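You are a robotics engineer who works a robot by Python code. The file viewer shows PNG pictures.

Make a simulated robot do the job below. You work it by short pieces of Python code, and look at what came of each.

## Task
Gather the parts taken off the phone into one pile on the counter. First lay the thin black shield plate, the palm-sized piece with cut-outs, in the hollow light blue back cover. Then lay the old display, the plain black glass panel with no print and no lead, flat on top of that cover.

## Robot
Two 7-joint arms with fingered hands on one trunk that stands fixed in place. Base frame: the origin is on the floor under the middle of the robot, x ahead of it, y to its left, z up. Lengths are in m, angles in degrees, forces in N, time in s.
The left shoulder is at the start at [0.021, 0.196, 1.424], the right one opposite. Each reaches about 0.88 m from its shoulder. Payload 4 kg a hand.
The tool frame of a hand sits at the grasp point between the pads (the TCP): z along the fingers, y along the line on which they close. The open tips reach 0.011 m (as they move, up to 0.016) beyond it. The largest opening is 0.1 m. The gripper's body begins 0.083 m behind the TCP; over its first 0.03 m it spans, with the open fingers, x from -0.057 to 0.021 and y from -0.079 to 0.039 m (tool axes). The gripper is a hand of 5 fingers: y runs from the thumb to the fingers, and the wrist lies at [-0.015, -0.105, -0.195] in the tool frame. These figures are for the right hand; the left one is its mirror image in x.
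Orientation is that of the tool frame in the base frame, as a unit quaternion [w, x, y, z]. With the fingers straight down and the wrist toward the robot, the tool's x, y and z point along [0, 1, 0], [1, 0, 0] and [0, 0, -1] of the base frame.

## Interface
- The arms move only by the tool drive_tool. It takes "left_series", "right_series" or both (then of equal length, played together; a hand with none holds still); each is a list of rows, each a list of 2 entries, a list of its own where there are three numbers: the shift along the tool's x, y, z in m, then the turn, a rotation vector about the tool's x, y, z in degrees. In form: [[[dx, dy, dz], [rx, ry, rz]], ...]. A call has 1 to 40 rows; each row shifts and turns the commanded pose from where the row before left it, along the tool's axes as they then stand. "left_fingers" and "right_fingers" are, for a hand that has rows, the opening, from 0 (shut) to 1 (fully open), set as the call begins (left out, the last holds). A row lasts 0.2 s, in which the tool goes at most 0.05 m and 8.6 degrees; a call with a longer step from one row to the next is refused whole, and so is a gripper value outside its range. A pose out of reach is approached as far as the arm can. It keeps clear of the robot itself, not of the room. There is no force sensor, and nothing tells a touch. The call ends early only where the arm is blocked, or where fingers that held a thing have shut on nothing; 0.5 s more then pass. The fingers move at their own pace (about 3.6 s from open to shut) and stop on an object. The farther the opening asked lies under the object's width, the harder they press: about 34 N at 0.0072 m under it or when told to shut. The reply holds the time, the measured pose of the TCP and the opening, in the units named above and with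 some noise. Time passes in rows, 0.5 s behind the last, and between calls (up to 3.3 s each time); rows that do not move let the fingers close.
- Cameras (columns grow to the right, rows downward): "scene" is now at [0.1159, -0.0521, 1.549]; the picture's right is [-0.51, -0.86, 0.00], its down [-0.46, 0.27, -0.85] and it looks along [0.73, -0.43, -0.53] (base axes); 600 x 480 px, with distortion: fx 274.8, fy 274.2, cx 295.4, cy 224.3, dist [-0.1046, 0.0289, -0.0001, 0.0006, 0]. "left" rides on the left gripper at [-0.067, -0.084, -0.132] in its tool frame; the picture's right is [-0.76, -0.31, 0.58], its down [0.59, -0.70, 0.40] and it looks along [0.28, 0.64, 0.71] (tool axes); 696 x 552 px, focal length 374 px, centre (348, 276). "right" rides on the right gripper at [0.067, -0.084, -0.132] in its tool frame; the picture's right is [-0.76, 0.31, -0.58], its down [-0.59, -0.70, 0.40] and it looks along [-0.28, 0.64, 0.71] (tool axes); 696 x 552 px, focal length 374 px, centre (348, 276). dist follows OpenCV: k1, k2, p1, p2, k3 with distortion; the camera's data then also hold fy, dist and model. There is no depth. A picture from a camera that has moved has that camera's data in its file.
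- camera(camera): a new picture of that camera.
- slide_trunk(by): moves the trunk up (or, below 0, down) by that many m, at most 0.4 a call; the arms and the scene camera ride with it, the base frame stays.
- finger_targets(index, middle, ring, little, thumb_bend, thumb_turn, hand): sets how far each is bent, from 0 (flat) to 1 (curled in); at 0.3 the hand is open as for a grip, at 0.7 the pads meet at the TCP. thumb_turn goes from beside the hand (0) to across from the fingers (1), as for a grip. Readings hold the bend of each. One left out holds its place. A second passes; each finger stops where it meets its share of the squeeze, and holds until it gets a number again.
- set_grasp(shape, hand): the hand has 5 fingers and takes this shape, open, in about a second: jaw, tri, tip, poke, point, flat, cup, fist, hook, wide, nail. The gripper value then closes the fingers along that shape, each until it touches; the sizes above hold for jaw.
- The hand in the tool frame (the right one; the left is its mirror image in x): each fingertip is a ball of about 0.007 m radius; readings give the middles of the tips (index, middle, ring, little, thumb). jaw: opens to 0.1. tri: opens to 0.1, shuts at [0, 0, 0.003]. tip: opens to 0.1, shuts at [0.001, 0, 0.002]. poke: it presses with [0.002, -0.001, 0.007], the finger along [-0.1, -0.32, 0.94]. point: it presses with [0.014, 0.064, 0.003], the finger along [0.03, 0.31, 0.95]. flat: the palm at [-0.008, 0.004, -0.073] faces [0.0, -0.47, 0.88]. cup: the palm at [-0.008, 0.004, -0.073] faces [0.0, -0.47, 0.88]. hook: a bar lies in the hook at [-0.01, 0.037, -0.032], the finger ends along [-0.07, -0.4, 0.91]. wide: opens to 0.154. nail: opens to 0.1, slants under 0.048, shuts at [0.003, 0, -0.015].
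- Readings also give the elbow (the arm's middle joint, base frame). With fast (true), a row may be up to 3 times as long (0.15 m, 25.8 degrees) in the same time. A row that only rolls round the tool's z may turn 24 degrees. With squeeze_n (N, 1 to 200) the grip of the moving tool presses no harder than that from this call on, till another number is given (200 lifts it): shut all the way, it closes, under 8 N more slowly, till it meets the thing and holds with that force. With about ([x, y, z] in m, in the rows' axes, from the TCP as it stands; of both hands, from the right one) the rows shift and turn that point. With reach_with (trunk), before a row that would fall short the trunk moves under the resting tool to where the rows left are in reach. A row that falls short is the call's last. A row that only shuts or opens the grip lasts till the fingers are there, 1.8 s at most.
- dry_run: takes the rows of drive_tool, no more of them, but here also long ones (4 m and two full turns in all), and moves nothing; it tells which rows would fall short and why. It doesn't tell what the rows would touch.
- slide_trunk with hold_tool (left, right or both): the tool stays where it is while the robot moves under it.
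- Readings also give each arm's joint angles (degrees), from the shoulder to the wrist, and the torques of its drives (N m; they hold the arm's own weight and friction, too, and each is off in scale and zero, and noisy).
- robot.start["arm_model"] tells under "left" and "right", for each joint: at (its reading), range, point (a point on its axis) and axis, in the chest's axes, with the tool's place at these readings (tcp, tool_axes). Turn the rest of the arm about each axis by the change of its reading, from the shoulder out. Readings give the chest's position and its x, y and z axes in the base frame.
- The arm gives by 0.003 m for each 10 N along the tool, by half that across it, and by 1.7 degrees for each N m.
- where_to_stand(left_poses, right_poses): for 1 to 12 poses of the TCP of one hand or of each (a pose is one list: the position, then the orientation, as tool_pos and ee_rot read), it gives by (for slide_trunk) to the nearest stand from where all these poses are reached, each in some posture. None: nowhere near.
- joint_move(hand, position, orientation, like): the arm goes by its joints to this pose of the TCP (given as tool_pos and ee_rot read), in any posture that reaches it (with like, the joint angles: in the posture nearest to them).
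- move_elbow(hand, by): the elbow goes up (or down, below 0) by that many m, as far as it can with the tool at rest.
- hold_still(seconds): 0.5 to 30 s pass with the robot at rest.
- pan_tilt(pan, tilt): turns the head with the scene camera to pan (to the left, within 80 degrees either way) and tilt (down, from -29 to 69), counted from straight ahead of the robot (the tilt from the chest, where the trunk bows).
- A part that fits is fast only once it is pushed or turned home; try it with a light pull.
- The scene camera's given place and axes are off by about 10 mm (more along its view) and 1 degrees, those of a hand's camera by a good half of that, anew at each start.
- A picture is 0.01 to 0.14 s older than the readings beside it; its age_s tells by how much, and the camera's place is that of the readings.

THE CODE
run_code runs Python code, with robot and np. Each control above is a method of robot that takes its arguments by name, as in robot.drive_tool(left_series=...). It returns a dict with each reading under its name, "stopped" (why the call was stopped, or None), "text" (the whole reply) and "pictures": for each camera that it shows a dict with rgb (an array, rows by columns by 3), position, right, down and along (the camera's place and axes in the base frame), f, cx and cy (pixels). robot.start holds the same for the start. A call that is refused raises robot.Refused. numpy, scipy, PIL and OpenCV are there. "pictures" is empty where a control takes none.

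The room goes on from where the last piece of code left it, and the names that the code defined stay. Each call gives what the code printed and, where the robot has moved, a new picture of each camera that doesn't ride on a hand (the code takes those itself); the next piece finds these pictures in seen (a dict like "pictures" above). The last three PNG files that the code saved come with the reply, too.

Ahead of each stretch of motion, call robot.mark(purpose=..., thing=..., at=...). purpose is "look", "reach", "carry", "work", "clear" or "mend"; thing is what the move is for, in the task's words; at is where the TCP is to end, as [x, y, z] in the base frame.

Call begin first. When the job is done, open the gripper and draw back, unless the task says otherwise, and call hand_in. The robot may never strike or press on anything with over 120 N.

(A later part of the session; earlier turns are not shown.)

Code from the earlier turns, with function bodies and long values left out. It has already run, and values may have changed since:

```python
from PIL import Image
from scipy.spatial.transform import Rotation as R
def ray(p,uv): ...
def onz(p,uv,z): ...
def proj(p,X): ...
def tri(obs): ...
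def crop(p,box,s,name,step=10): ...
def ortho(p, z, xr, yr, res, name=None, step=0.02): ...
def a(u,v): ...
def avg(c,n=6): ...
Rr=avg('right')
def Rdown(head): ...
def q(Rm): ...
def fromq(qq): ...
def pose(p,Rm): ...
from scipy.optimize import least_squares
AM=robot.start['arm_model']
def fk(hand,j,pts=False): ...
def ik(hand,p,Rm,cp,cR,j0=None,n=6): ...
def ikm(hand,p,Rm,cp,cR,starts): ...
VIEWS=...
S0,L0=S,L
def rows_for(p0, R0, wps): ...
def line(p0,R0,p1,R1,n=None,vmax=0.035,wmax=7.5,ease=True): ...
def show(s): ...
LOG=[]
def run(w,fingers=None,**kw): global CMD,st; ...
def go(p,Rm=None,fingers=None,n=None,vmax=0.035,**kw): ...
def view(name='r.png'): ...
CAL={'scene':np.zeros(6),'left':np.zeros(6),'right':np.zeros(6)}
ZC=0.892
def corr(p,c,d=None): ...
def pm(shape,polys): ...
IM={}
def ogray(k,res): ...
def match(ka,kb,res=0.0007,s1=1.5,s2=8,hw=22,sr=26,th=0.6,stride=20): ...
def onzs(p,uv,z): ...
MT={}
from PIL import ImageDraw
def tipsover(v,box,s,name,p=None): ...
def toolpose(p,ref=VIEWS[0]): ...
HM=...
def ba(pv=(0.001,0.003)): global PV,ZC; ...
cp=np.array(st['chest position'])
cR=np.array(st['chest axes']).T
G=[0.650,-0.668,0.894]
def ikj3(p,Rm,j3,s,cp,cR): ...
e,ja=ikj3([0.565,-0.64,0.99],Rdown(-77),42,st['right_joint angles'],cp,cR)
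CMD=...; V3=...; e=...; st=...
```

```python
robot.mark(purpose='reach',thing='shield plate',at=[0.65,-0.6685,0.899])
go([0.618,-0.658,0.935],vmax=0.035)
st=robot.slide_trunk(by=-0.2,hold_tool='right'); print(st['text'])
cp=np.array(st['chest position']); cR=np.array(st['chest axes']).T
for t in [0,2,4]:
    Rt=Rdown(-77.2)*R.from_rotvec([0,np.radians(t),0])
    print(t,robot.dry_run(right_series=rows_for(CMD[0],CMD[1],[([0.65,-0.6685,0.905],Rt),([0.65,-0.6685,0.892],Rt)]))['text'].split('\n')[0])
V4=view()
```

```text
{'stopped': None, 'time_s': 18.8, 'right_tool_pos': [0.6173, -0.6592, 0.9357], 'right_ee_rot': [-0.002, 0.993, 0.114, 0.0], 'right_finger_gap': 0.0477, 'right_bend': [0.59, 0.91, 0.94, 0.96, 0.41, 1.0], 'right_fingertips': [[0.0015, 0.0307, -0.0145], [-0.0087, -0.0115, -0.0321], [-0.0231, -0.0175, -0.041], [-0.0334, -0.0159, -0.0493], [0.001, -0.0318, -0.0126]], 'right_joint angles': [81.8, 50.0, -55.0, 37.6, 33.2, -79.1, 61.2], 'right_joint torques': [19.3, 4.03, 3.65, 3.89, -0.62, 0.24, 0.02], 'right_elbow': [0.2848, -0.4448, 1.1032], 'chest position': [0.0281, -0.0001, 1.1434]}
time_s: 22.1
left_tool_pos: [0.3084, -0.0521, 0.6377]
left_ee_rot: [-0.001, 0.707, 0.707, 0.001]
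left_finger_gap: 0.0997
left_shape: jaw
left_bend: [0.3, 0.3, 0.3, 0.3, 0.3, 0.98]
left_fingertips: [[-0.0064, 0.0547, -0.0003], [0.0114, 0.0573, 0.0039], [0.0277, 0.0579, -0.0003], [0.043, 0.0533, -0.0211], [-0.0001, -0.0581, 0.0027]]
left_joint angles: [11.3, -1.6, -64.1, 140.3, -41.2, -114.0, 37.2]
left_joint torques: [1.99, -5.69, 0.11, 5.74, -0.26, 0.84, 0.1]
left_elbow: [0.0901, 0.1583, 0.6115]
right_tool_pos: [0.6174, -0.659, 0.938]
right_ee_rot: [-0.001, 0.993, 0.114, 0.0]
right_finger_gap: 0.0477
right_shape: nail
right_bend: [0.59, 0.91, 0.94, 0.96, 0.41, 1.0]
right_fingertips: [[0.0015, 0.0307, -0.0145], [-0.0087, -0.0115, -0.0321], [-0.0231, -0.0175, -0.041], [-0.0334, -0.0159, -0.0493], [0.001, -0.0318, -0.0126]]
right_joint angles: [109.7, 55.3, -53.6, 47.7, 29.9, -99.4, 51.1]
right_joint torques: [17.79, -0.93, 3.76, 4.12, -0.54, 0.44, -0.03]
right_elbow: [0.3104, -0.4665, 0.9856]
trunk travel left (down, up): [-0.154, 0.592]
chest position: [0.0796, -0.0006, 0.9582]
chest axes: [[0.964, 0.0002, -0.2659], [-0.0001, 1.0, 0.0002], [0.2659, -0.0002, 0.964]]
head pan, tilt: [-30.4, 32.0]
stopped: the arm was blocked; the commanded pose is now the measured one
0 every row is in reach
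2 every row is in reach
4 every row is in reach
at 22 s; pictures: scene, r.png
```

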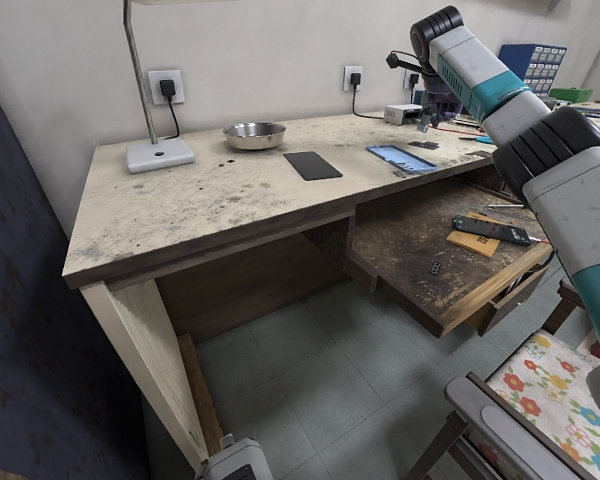

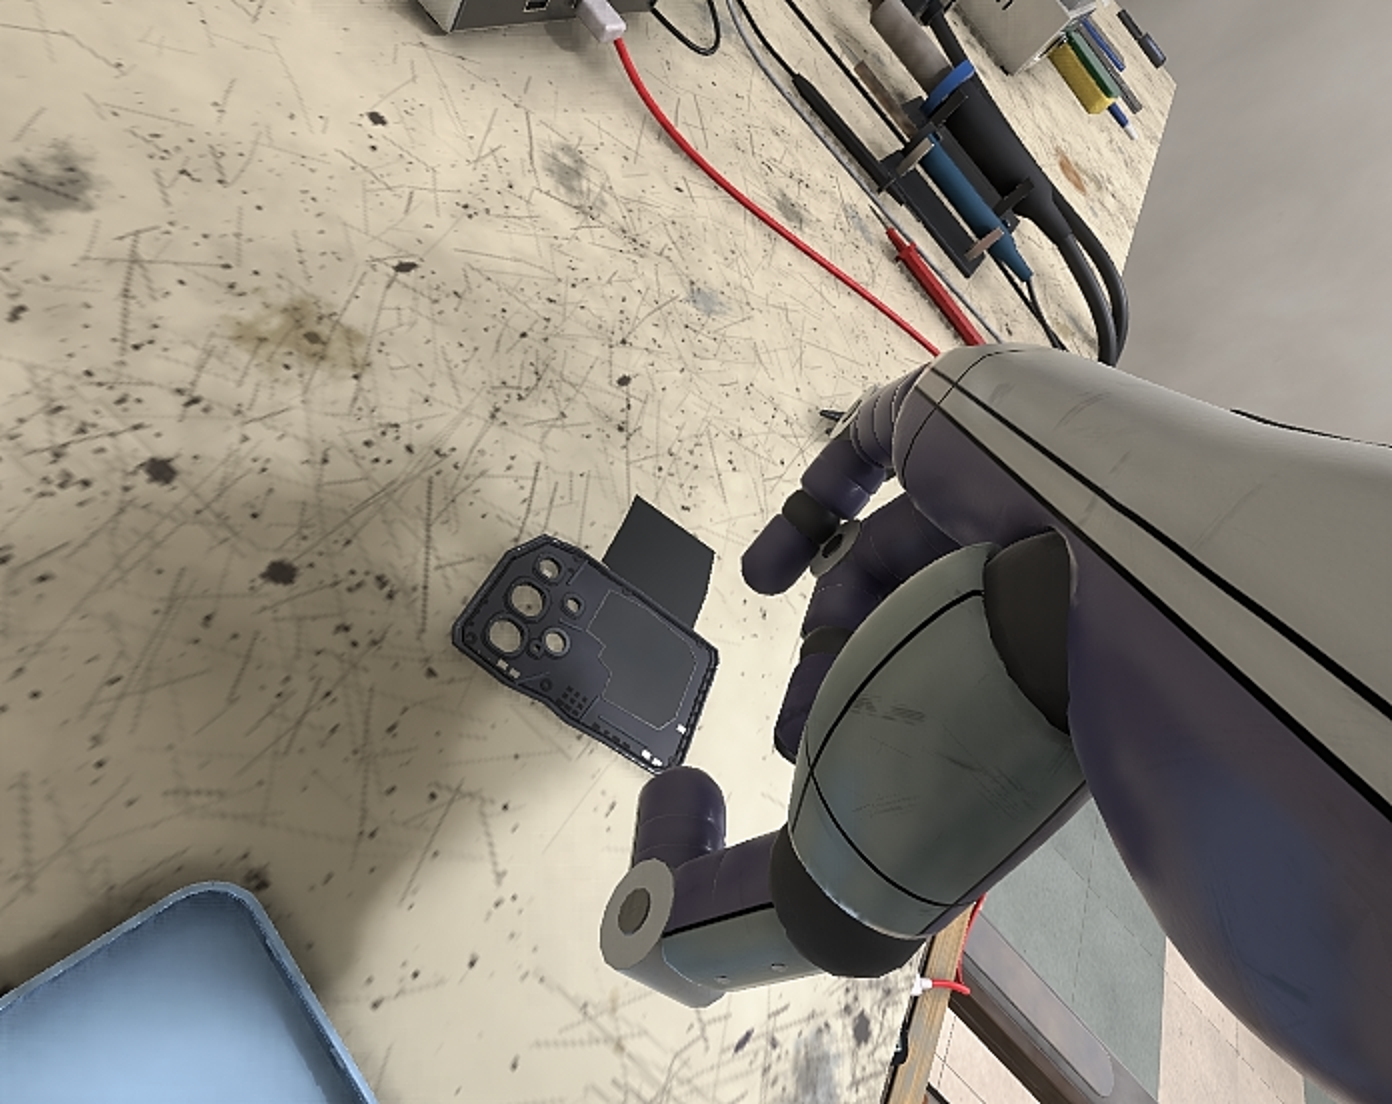

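```python
Image.fromarray(avg('left',2)['rgb']).save('l.png')
PM=[]
def plate_mask(p,pts,z,grow=0.006):
    pts=np.array(pts); c=pts.mean(0); d=pts-c; pts=c+d*(1+grow/np.linalg.norm(d,axis=1))[:,None]
    return [tuple(u) for u in proj(corr(p,'right'),np.c_[pts,np.full(len(pts),z)]).round().astype(int)]
PLATE=np.array([(0.660,-0.644),(0.6635,-0.647),(0.6686,-0.673),(0.6658,-0.685),(0.657,-0.6905),(0.6495,-0.693),(0.6563,-0.7205),(0.626,-0.7285),(0.6165,-0.7003),(0.6068,-0.702),(0.604,-0.699),(0.5962,-0.666),(0.5966,-0.661),(0.601,-0.6578),(0.628,-0.6503),(0.645,-0.646)])
def addview(k,p,refs,masks=[],res=0.0005,stride=40):
    IM[k]=dict(p=p,c='right',m=pm(p['rgb'].shape,[HM]+masks))
    for r_ in refs: MT[(k,r_)]=(match(k,r_,res=res,sr=16,stride=stride),0.0004)
addview('R4',V4,['R2','R3'],[plate_mask(V4,PLATE,ZC)])
ba()
w=[([0.65,-0.6685,0.892],Rdown(-77.2)),([0.65,-0.6685,0.92],Rdown(-77.2)),([0.58,-0.51,0.93],Rdown(-13)),([0.58,-0.51,0.895],Rdown(-13)),([0.58,-0.51,0.94],Rdown(-13)),([0.648,-0.343,0.94],Rdown(-103)),([0.648,-0.343,0.905],Rdown(-103)),([0.648,-0.343,0.935],Rdown(-103)),([0.588,-0.528,0.935],Rdown(-103)),([0.588,-0.528,0.915],Rdown(-103))]
print(robot.dry_run(right_series=rows_for(CMD[0],CMD[1],w))['text'])
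```

```text
R1 R0 28 0.09 | R0 L0 52 0.16 | R0 S0 88 0.44 | R0 S1 88 0.45 | R1 S0 34 0.52 | R1 S1 49 0.5 | L0 S0 81 0.23 | L0 S1 81 0.23 | S0 S1 160 0.36 | R2 R1 85 0.04 | R2 R0 14 0.11 | R3 R1 106 0.04 | R3 R2 96 0.03 | R3 R0 22 0.12 | R4 R2 68 0.03 | R4 R3 113 0.04 | 
{'scene': array([-0.0014, -0.0042, -0.0039,  0.0083,  0.0003, -0.0006]), 'left': array([-0.0005, -0.0003,  0.0014,  0.0123,  0.0051, -0.0061]), 'right': array([ 0.0004,  0.0029,  0.0023,  0.0074, -0.0066,  0.0034])} 0.8988769584859527
sd [0.0022 0.0017 0.0027 0.0028 0.0025 0.0032 0.0035]
{'R0': array([ 0.0001,  0.0001,  0.    ,  0.0005,  0.0002, -0.001 ]), 'R1': array([ 0.0004,  0.0002, -0.0003, -0.0008, -0.0001,  0.0011]), 'L0': array([-0.    , -0.    ,  0.    ,  0.0023,  0.0009, -0.0011]), 'S0': array([-0.0002, -0.0002,  0.0003, -0.0001,  0.0001, -0.0003]), 'S1': array([ 0.0002,  0.0001, -0.0003,  0.0006, -0.0001,  0.0003]), 'R2': array([ 0.0001, -0.0003,  0.0005,  0.0013, -0.0009,  0.001 ]), 'R3': array([-0.    ,  0.0005, -0.0001,  0.0004, -0.0002, -0.0011]), 'R4': array([-0.0004, -0.0002, -0.0001, -0.0001, -0.0002,  0.0007])}
every row is in reach
right fingertips at the last pose, as now bent (base frame): [[0.581, -0.559, 0.932], [0.58, -0.516, 0.95], [0.568, -0.507, 0.959], [0.558, -0.506, 0.967], [0.594, -0.499, 0.93]]
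at 22 s; pictures: scene, l.png
```

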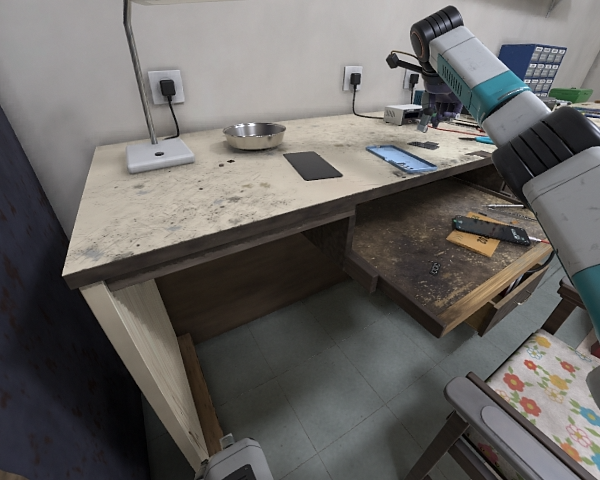

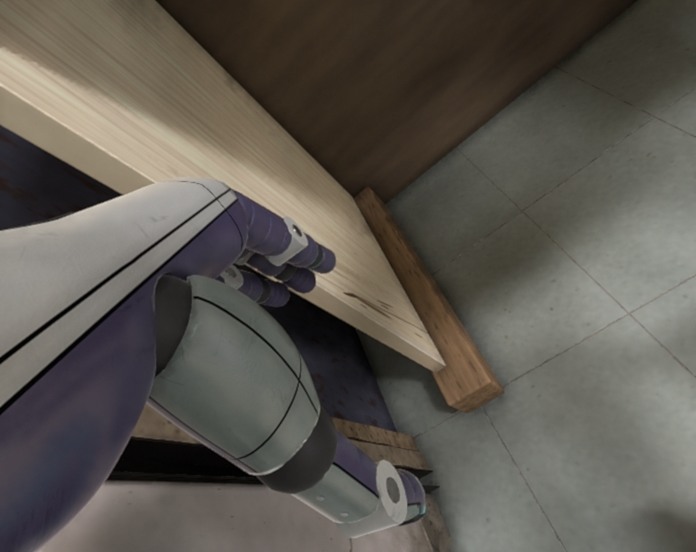

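```python
S4=avg('scene')
X,e=tri([(PV['S0'],(358,417)),(PV['S1'],(387,373))]); print('tray corner',X,e,proj(corr(S4,'scene'),X))
X,e=tri([(PV['S0'],(378,439)),(PV['S1'],(407,406))]); print('armrest',X,e,proj(corr(S4,'scene'),X))
CMD=[np.array(st['right_tool_pos']),fromq(st['right_ee_rot'])]
print(toolpose(V4)[0],CMD[0])
go([0.649,-0.669,0.903],Rdown(-77.2),vmax=0.015)
V5=view()
addview('R5',V5,['R2','R3','R4'],[plate_mask(V5,PLATE,ZC)]); ba()
def camM(p):
    A=np.stack([p['right'],p['down'],p['along']],1); U,_,Vt=np.linalg.svd(A); return U@Vt
for v in VIEWS:
    p=corr(v['p'],'right'); print(v['rot'].inv().apply(p['position']-v['pos']),np.degrees((v['rot'].inv()*R.from_matrix(camM(p))).as_rotvec()))
```

```text
tray corner [ 0.3164 -0.3712  0.7175] [0.001, 0.001] [[439.1287 337.7625]]
armrest [ 0.2729 -0.4416  0.5607] [0.0012, 0.0012] [[456.438  387.8093]]
[ 0.6149 -0.6608  0.9383] [ 0.6174 -0.659   0.938 ]
{'stopped': None, 'time_s': 23.4, 'right_tool_pos': [0.6498, -0.6686, 0.9027], 'right_ee_rot': [-0.002, 0.993, 0.114, 0.0], 'right_finger_gap': 0.0477, 'right_bend': [0.59, 0.91, 0.94, 0.96, 0.41, 1.0], 'right_fingertips': [[0.0015, 0.0307, -0.0145], [-0.0087, -0.0115, -0.0321], [-0.0231, -0.0175, -0.041], [-0.0334, -0.0159, -0.0493], [0.001, -0.0318, -0.0126]], 'right_joint angles': [110.4, 48.2, -54.4, 32.0, 27.4, -89.5, 49.1], 'right_joint torques': [19.23, -1.09, 2.46, 5.06, -0.61, 0.46, -0.01], 'right_elbow': [0.3407, -0.4366, 0.9942], 'chest position': [0.0796, -0.0007, 0.9581]}
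R1 R0 28 0.09 | R0 L0 52 0.16 | R0 S0 88 0.44 | R0 S1 88 0.45 | R1 S0 34 0.52 | R1 S1 49 0.5 | L0 S0 81 0.23 | L0 S1 81 0.23 | S0 S1 160 0.36 | R2 R1 85 0.04 | R2 R0 14 0.11 | R3 R1 106 0.04 | R3 R2 96 0.03 | R3 R0 22 0.13 | R4 R2 68 0.03 | R4 R3 113 0.04 | R5 R2 52 0.05 | R5 R3 99 0.05 | R5 R4 118 0.06 | 
{'scene': array([-0.0012, -0.0043, -0.0038,  0.0083,  0.0001, -0.0007]), 'left': array([-0.0004, -0.0004,  0.0014,  0.0123,  0.005 , -0.0062]), 'right': array([ 0.0005,  0.003 ,  0.0024,  0.0075, -0.0069,  0.0033])} 0.8989517927619354
sd [0.0022 0.0017 0.0027 0.0027 0.0023 0.0031 0.0034]
{'R0': array([ 0.0001,  0.    ,  0.    ,  0.0005,  0.0003, -0.001 ]), 'R1': array([ 0.0004,  0.0001, -0.0004, -0.0007, -0.0001,  0.0011]), 'L0': array([-0.    , -0.    ,  0.    ,  0.0023,  0.0009, -0.0011]), 'S0': array([-0.0002, -0.0002,  0.0003, -0.0001,  0.0001, -0.0003]), 'S1': array([ 0.0002,  0.0001, -0.0003,  0.0006, -0.0001,  0.0003]), 'R2': array([ 0.    , -0.0004,  0.0004,  0.0013, -0.0009,  0.001 ]), 'R3': array([-0.    ,  0.0004, -0.0002,  0.0004, -0.0002, -0.001 ]), 'R4': array([-0.0005, -0.0003, -0.0002, -0.    , -0.    ,  0.0008]), 'R5': array([ 0.0001,  0.0005,  0.0005, -0.0002, -0.0003, -0.0004])}
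[ 0.0645 -0.0864 -0.1296] [-36.9662  45.8846 138.9271]
[ 0.0631 -0.0848 -0.1291] [-36.9336  45.9822 138.6613]
[ 0.0629 -0.0866 -0.1298] [-36.9846  45.8841 138.735 ]
[ 0.0632 -0.0852 -0.1305] [-36.8709  45.8598 138.9308]
[ 0.0616 -0.0852 -0.1299] [-36.9235  45.815  138.8278]
[ 0.0637 -0.0848 -0.1302] [-36.9595  45.9118 138.8486]
at 23 s; pictures: scene, r.png
```

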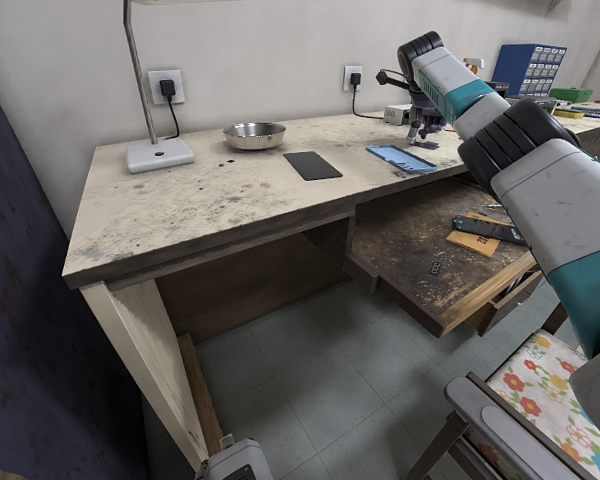

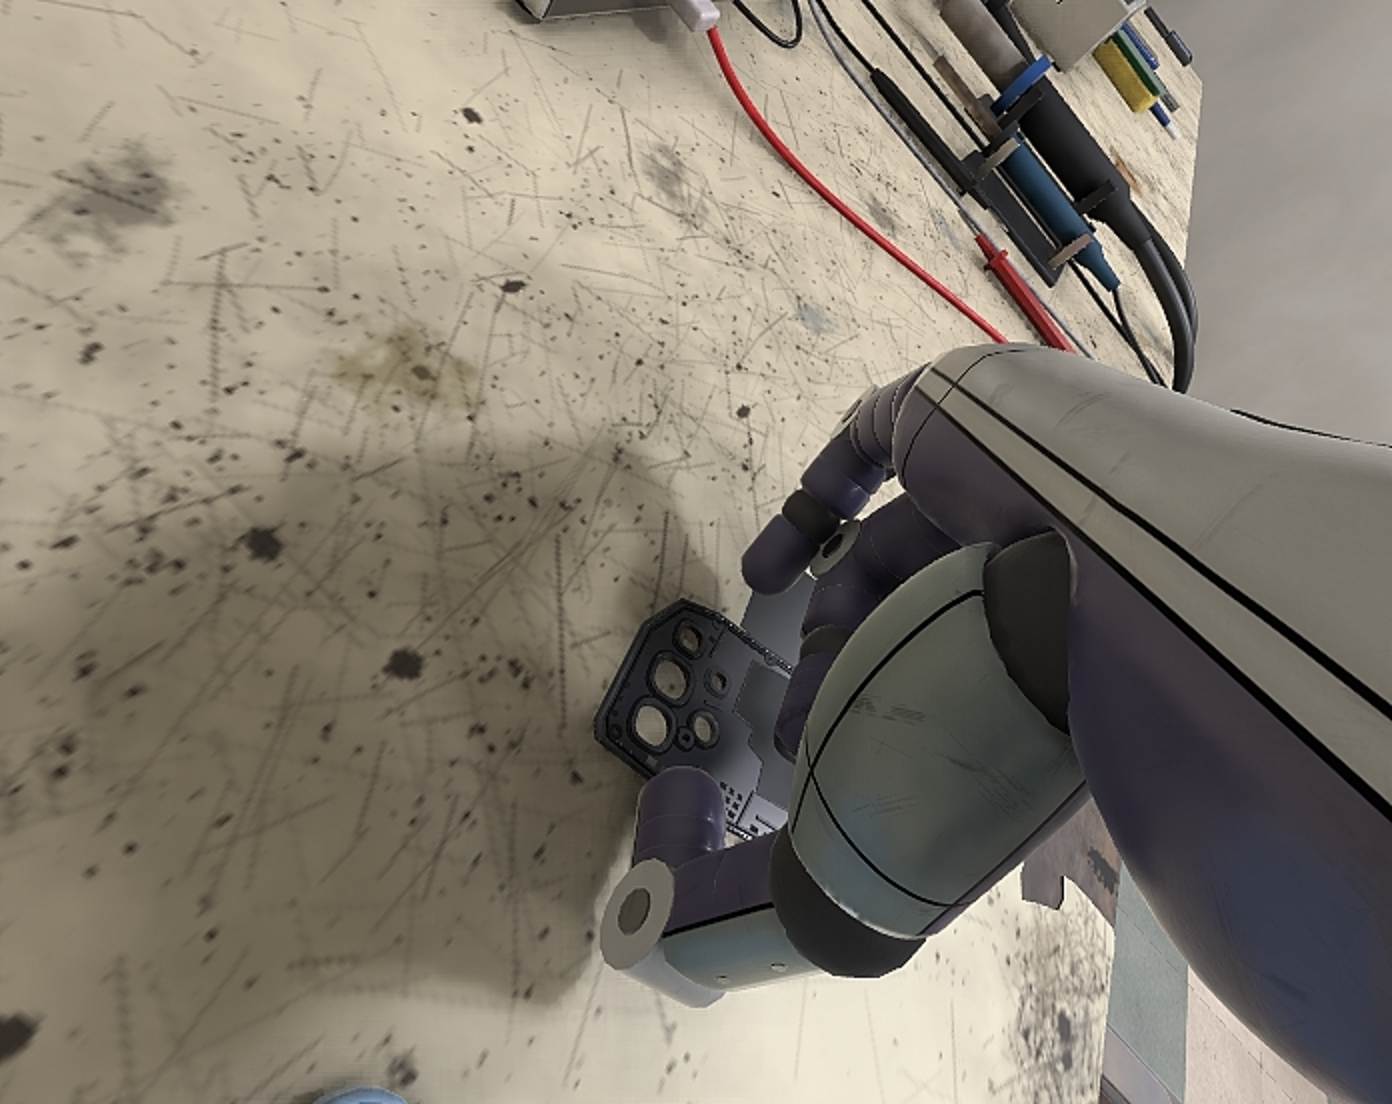

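```python
def mount():
    global TC,RC
    ps=[corr(v['p'],'right') for v in VIEWS]
    TC=np.mean([v['rot'].inv().apply(p['position']-v['pos']) for v,p in zip(VIEWS,ps)],0)
    RC=R.concatenate([v['rot'].inv()*R.from_matrix(camM(p)) for v,p in zip(VIEWS,ps)]).mean()
mount()
def tool_of(p):
    Rt=R.from_matrix(camM(p))*RC.inv(); return p['position']-Rt.apply(TC),Rt
def foot(k,tips,z,xr,yr,res,name,step=0.01):
    p=PV[k]; tp,Rt=tool_of(p); W=tp+Rt.apply(tips); im=ortho(p,z,xr,yr,res,None,step); d=ImageDraw.Draw(im)
    for X in W:
        c,r_=(yr[1]-X[1])/res,(xr[1]-X[0])/res; k_=0.007/res; d.ellipse([c-k_,r_-k_,c+k_,r_+k_],outline=(0,255,0)); d.ellipse([c-2,r_-2,c+2,r_+2],fill=(0,255,0))
    im.save(name); yv=Rt.apply([0,1,0]); print('tool',tp,'head',np.degrees(np.arctan2(yv[1],yv[0])).round(2),'z',Rt.apply([0,0,1])); print('tips over counter',W-[0,0,ZC]); return tp,Rt
tp,Rt=foot('R5',VIEWS[-1]['tips'],ZC+0.001,(0.60,0.69),(-0.73,-0.61),0.0001,'b.png')
tipsover(dict(p=V5,pos=tp,rot=Rt,tips=VIEWS[-1]['tips']),(280,240,440,480),5,'a.png',PV['R5'])
S5=avg('scene'); crop(S5,(390,110,460,160),18,'c.png')
```

```text
tool [ 0.65   -0.6693  0.9025] head -76.92 z [-0.0005  0.0041 -1.    ]
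tips over counter [[ 0.6584 -0.6989  0.018 ]
 [ 0.6389 -0.6602  0.0357]
 [ 0.6235 -0.6576  0.0446]
 [ 0.6139 -0.6616  0.0529]
 [ 0.6438 -0.6381  0.0163]]
at 23 s; pictures: b.png, a.png, c.png
```

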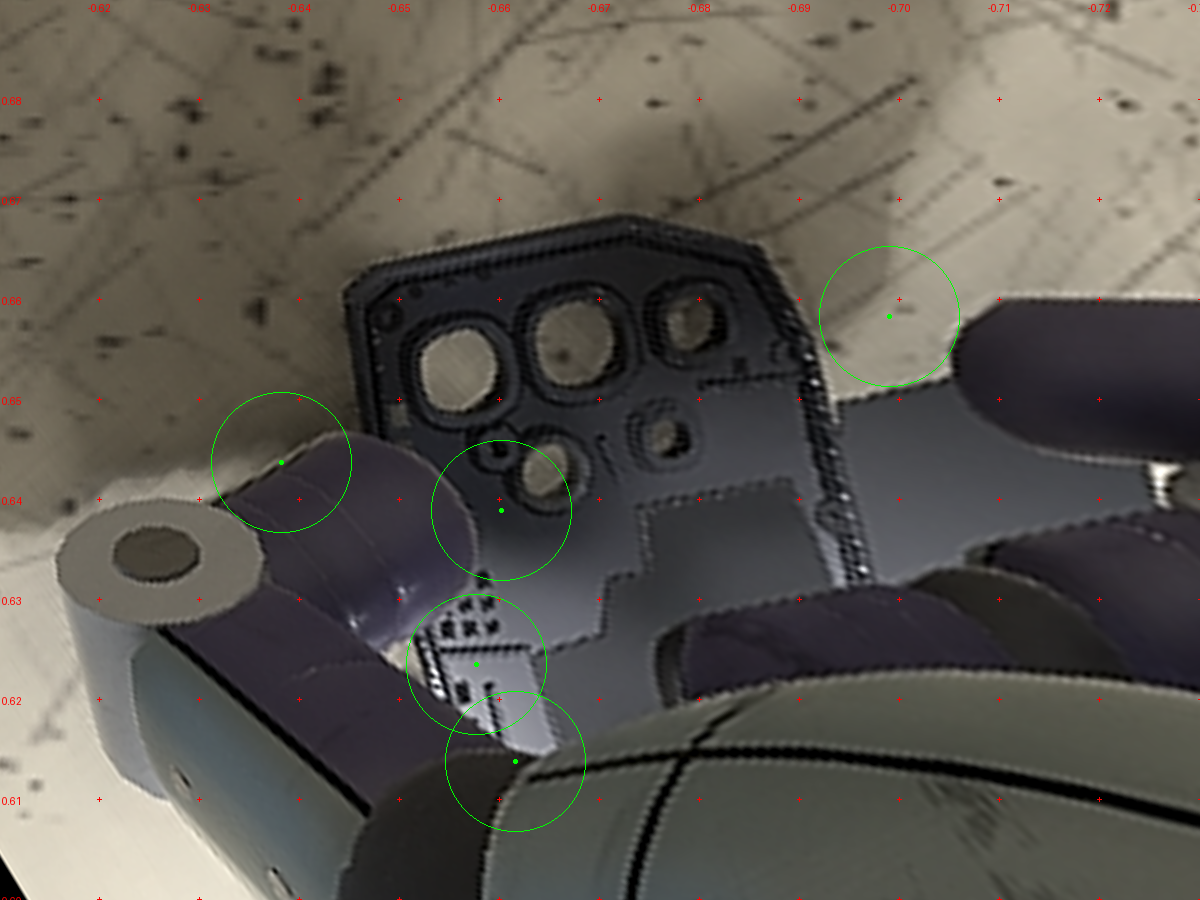

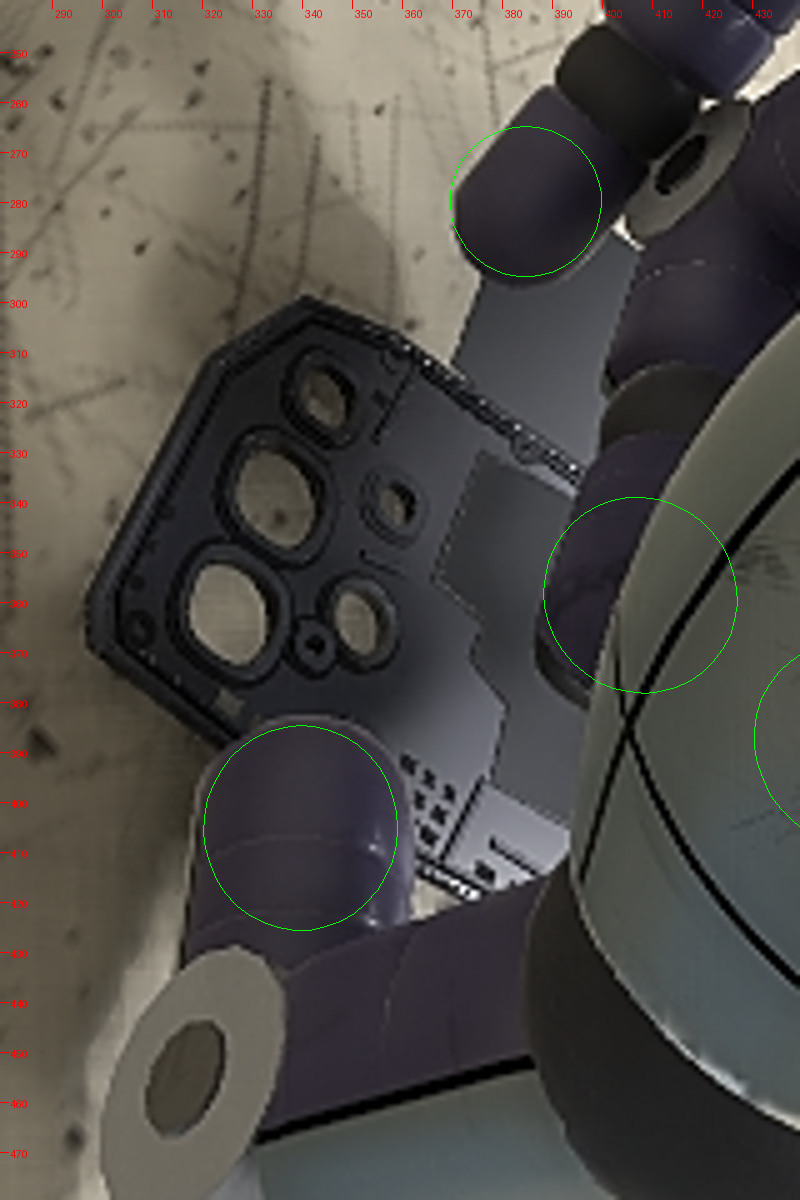

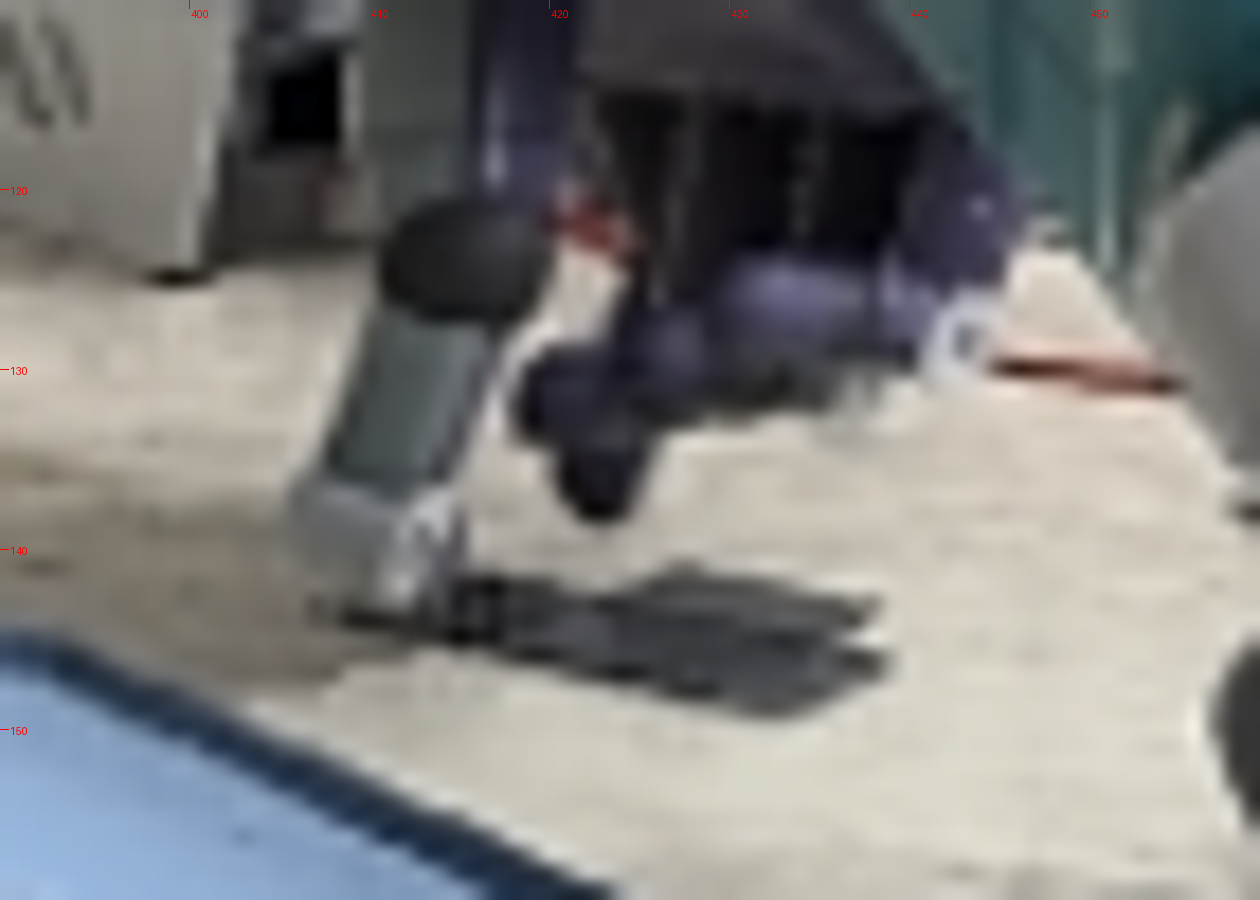

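```python
def locate(k,p,refs,masks=[],stride=40):
    # pose of one view from the counter's texture, other views fixed
    IM[k]=dict(p=p,c='right',m=pm(p['rgb'].shape,[HM]+masks)); W=[];U=[]
    for r_ in refs:
        m=match(k,r_,res=0.0005,sr=16,stride=stride)
        if len(m): W.append(onzs(PV[r_],m[:,2:],ZC)); U.append(m[:,:2])
    W=np.vstack(W);U=np.vstack(U)
    r=least_squares(lambda d:np.r_[(proj(corr(p,'right',CAL['right']+d),W)-U).ravel(),0.1*d/np.r_[[.002]*3,[.005]*3]],np.zeros(6),loss='cauchy',f_scale=0.4,x_scale=0.003)
    PV[k]=corr(p,'right',CAL['right']+r.x); print(k,len(W),'px',np.median(np.abs(r.fun)).round(2),'d',r.x)
go(CMD[0]+CMD[1].apply([-0.0012,0,0.010]),n=4)
V6=view(); locate('R6',V6,['R4','R5'],[plate_mask(V6,PLATE,ZC)])
tp,Rt=foot('R6',VIEWS[-1]['tips'],ZC+0.001,(0.60,0.69),(-0.73,-0.61),0.0001,'b.png')
crop(V6,(280,230,440,480),5,'a.png')
crop(avg('scene'),(390,110,460,160),18,'c.png')
```

```text
{'stopped': None, 'time_s': 24.4, 'right_tool_pos': [0.6496, -0.6689, 0.8948], 'right_ee_rot': [-0.002, 0.993, 0.114, 0.001], 'right_finger_gap': 0.0472, 'right_bend': [0.59, 0.91, 0.94, 0.96, 0.41, 1.0], 'right_fingertips': [[0.0015, 0.0307, -0.0145], [-0.0087, -0.0115, -0.0321], [-0.0231, -0.0175, -0.041], [-0.0334, -0.0159, -0.0493], [0.0005, -0.0301, -0.013]], 'right_joint angles': [108.6, 49.4, -53.8, 34.5, 28.0, -89.8, 50.1], 'right_joint torques': [17.04, -0.91, 2.36, 3.15, -0.35, 0.12, -0.13], 'right_elbow': [0.3389, -0.4393, 0.9825], 'chest position': [0.0795, -0.0003, 0.9582]}
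R6 224 px 0.04 d [-0.      0.0008  0.0004  0.0014  0.0018  0.0013]
tool [ 0.6486 -0.6693  0.8951] head -76.88 z [ 0.0012  0.0035 -1.    ]
tips over counter [[ 0.657  -0.6989  0.0106]
 [ 0.6375 -0.6602  0.0283]
 [ 0.6221 -0.6577  0.0372]
 [ 0.6124 -0.6616  0.0454]
 [ 0.6423 -0.64    0.0092]]
at 24 s; pictures: scene, b.png, a.png, c.png
```

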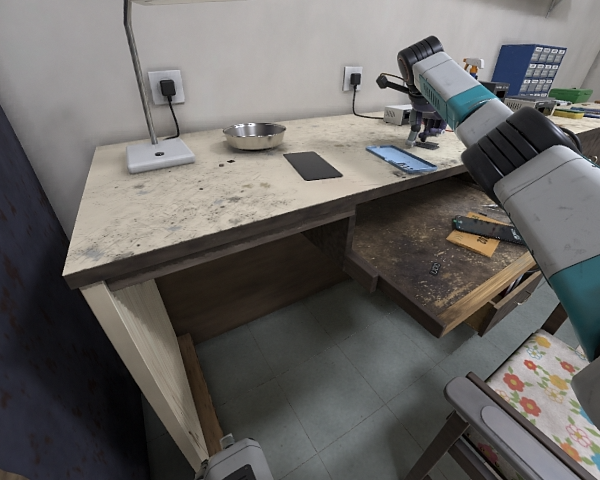

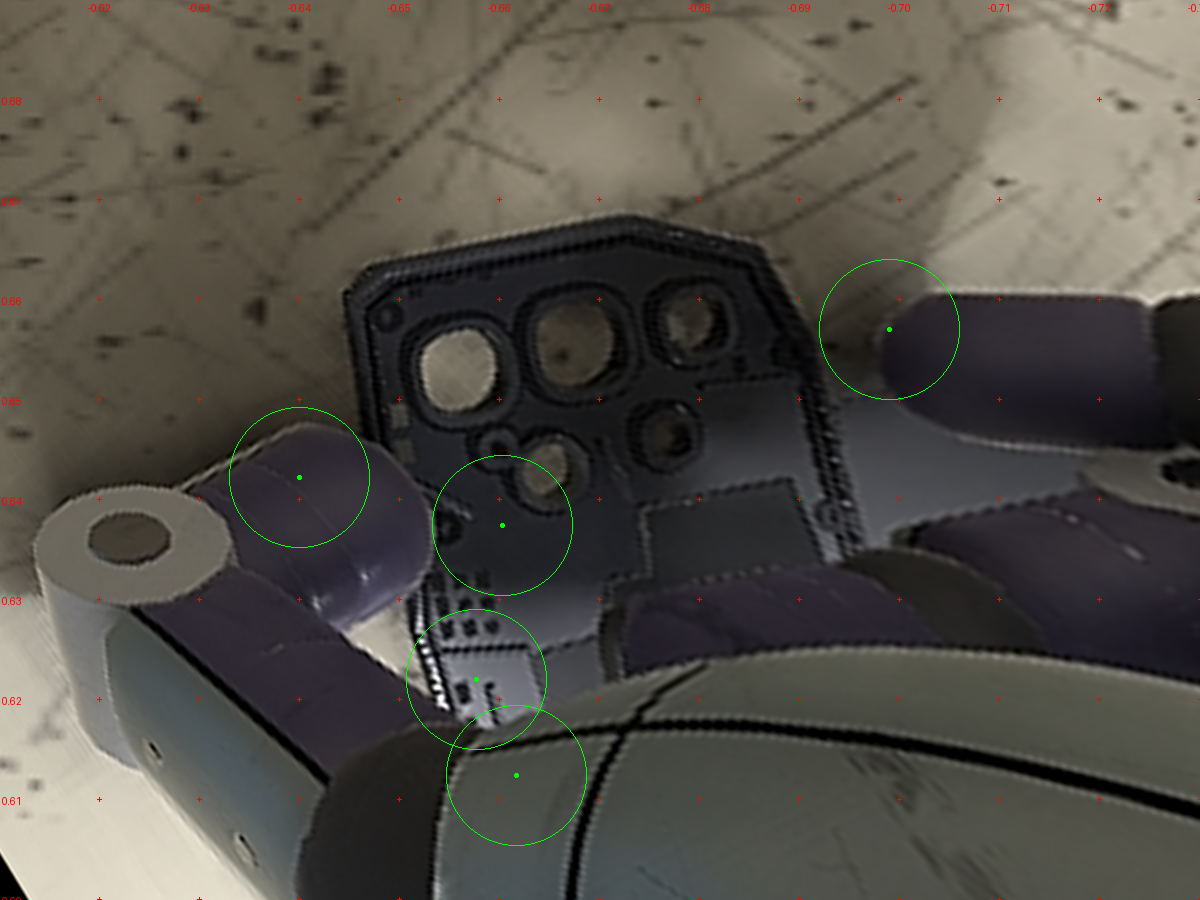

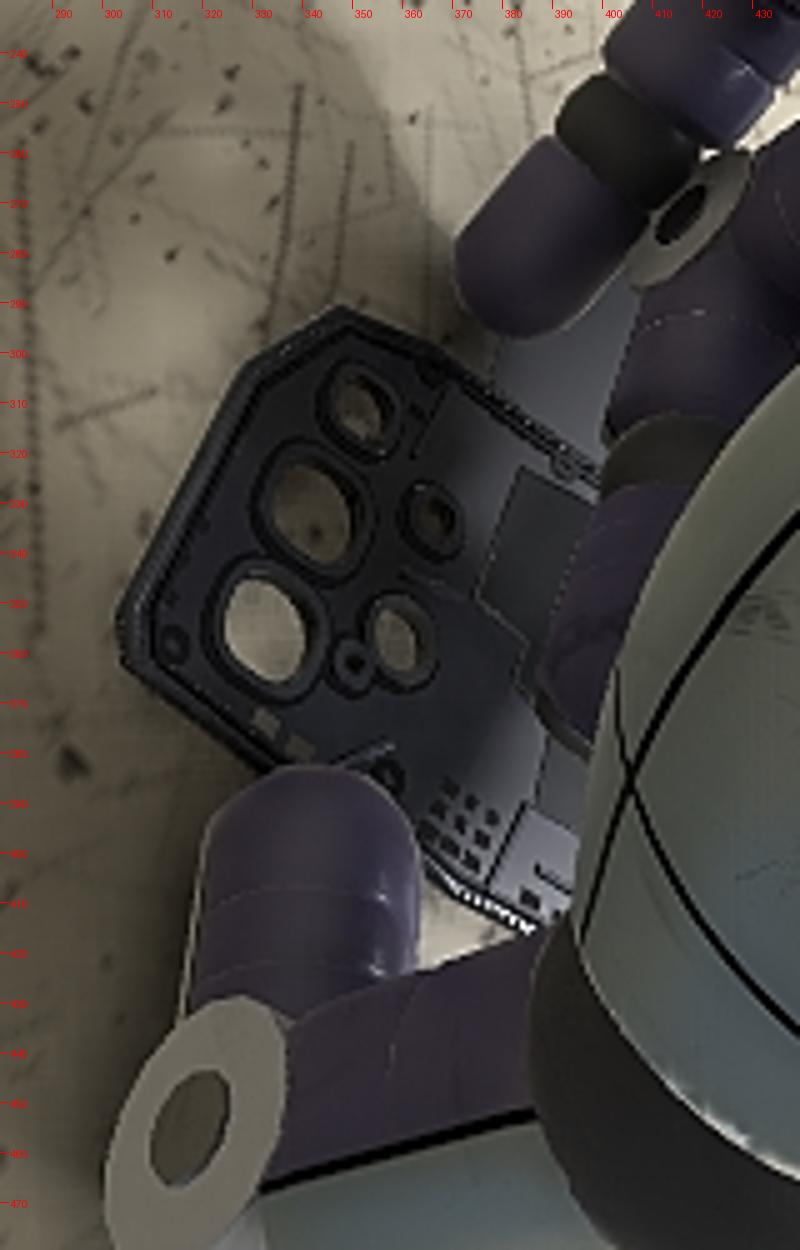

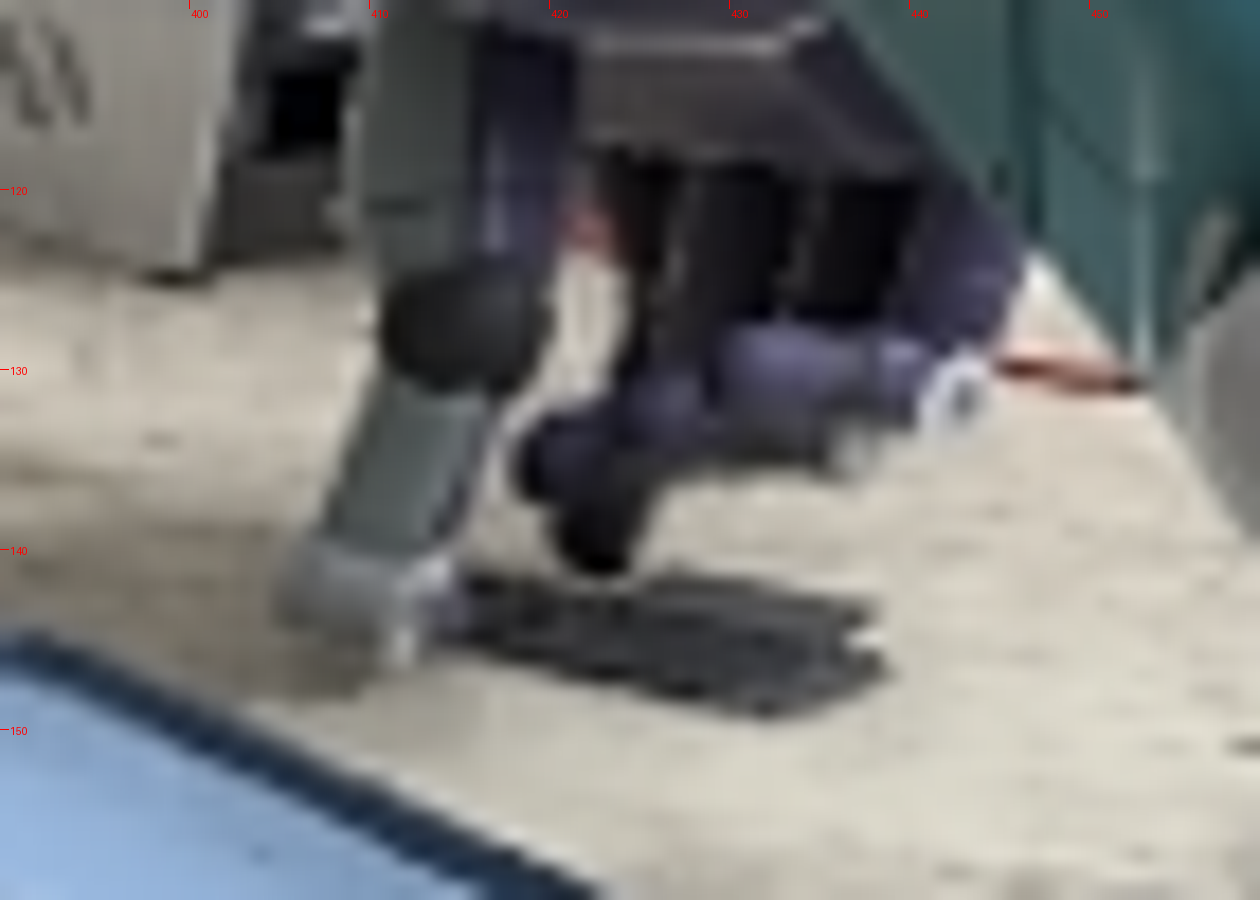

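```python
def toolray(uv):
    d=RC.apply([(uv[0]-348)/374.4,(uv[1]-276)/374.4,1]); return TC,d/np.linalg.norm(d)
def onx(uv,x):
    o,d=toolray(uv); return o+d*(x-o[0])/d[0]
for x in [0.008,0.010]: print('thumb knuckle',onx((317.5,455),x),'R0',onx((302,478),x))
print('thumb tip',onx((341,404),0.001))
print('index dip',onx((404,259),0.0015),'tip',onx((385,282),0.0015))
print('R0 nail',[onx(u,0.004) for u in [(271,502),(296,512)]],onx((283,508),0.0))
crop(Rr,(255,440,355,530),10,'a.png'); crop(L0,(340,450,440,540),10,'b.png'); crop(L0,(220,205,345,315),9,'c.png')
```

```text
thumb knuckle [ 0.008  -0.0537 -0.0231] R0 [ 0.008  -0.0601 -0.0187]
thumb knuckle [ 0.01   -0.0548 -0.027 ] R0 [ 0.01   -0.0611 -0.0227]
thumb tip [ 0.001  -0.0316 -0.0134]
index dip [ 0.0015  0.0379 -0.0255] tip [ 0.0015  0.0287 -0.0155]
R0 nail [array([ 0.004 , -0.0657,  0.0049]), array([ 0.004 , -0.0679, -0.0147])] [ 0.     -0.0659  0.0029]
at 24 s; pictures: a.png, b.png, c.png
```

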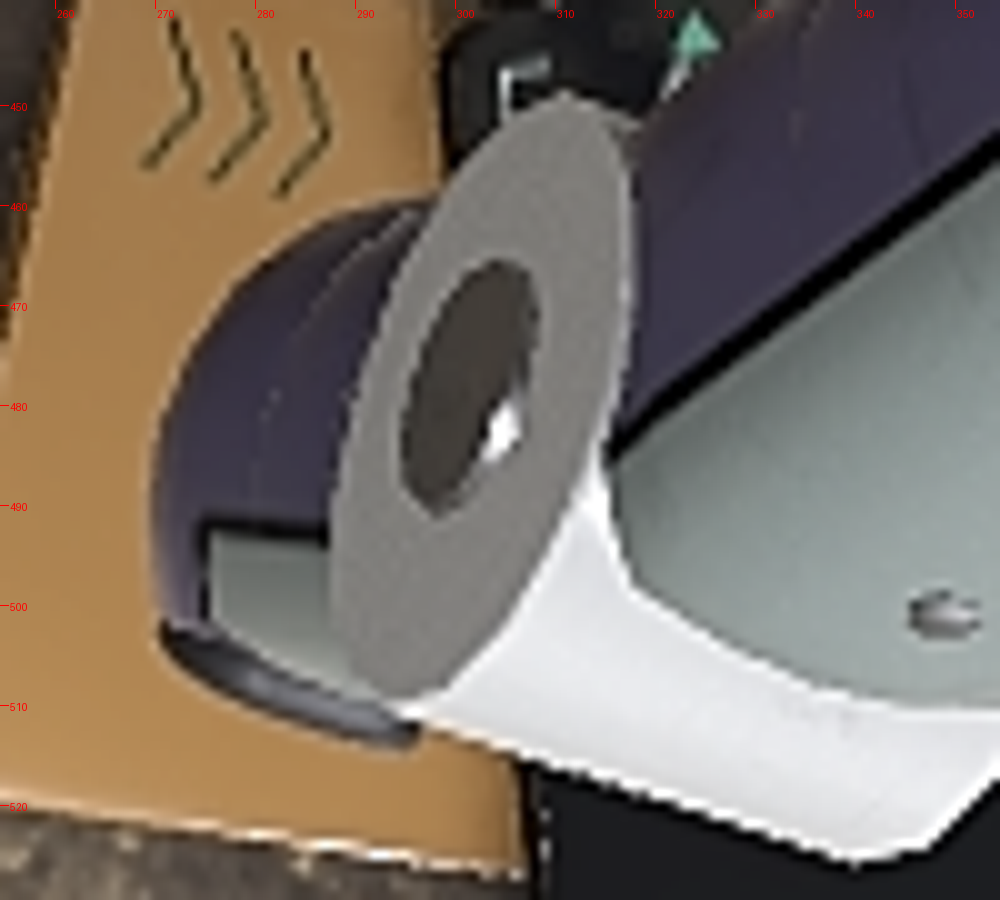

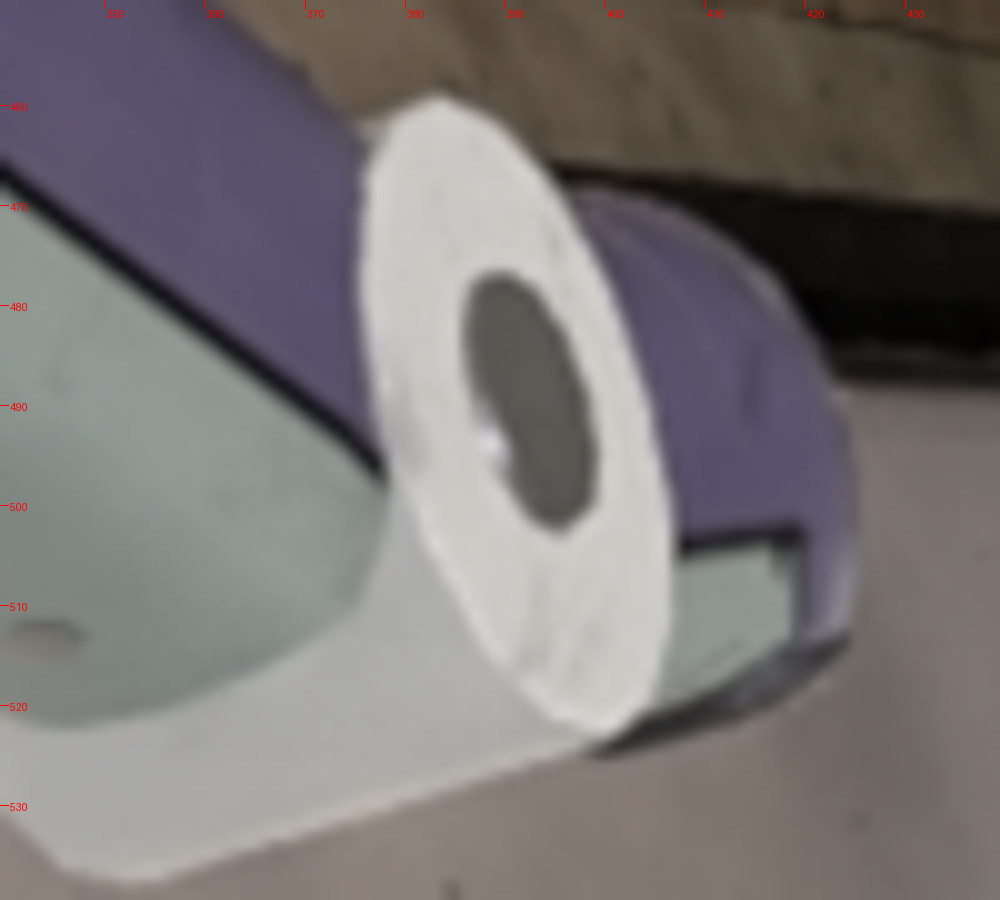

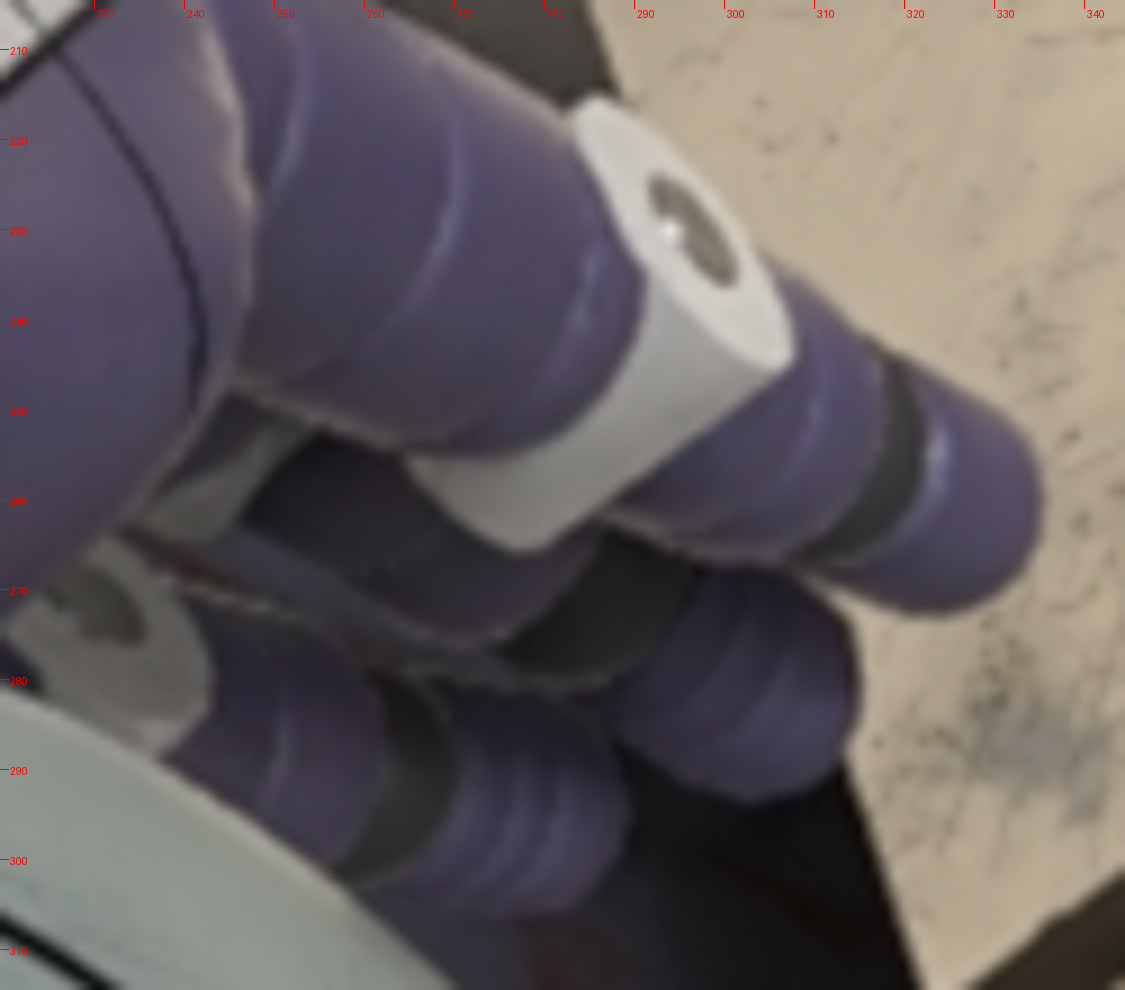

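```python
def JT(s,pt_tool):
    j=s['right_joint angles']; cp=np.array(s['chest position']); cR=np.array(s['chest axes']).T
    def P_(j):
        a,b=fk('right',j); return cR@(a+b@np.array(pt_tool))
    return np.array([(P_(np.array(j)+np.eye(7)[i]*0.01)-P_(j))/np.radians(0.01) for i in range(7)])
dt=np.array(LOG[-1]['right_joint torques'])-LOG[-2]['right_joint torques']; print(dt)
for n_,pt in [('thumb',[0,-0.03,-0.004]),('mid',[0,0,-0.004]),('index',[0,0.03,-0.004])]:
    J=JT(st,pt); W=1/np.array([.4,.4,.3,.3,.05,.05,.05]); F=np.linalg.lstsq(-J*W[:,None],dt*W,rcond=None); print(n_,-J[:,2],F[0],F[1])
```

```text
[-2.19  0.18 -0.1  -1.91  0.26 -0.34 -0.12]
thumb [-0.5429  0.0246 -0.1238 -0.2143  0.0491 -0.0575 -0.0091] [ 0.3938 -0.1617  4.8453] [13.5395]
mid [-0.5498  0.0263 -0.11   -0.2313  0.0721 -0.0768 -0.0091] [0.1355 0.4226 4.7002] [11.5681]
index [-0.5566  0.0279 -0.0962 -0.2483  0.0951 -0.0961 -0.009 ] [-0.087   0.937   4.4965] [10.8499]
at 24 s; pictures: none, as the robot has not moved
```

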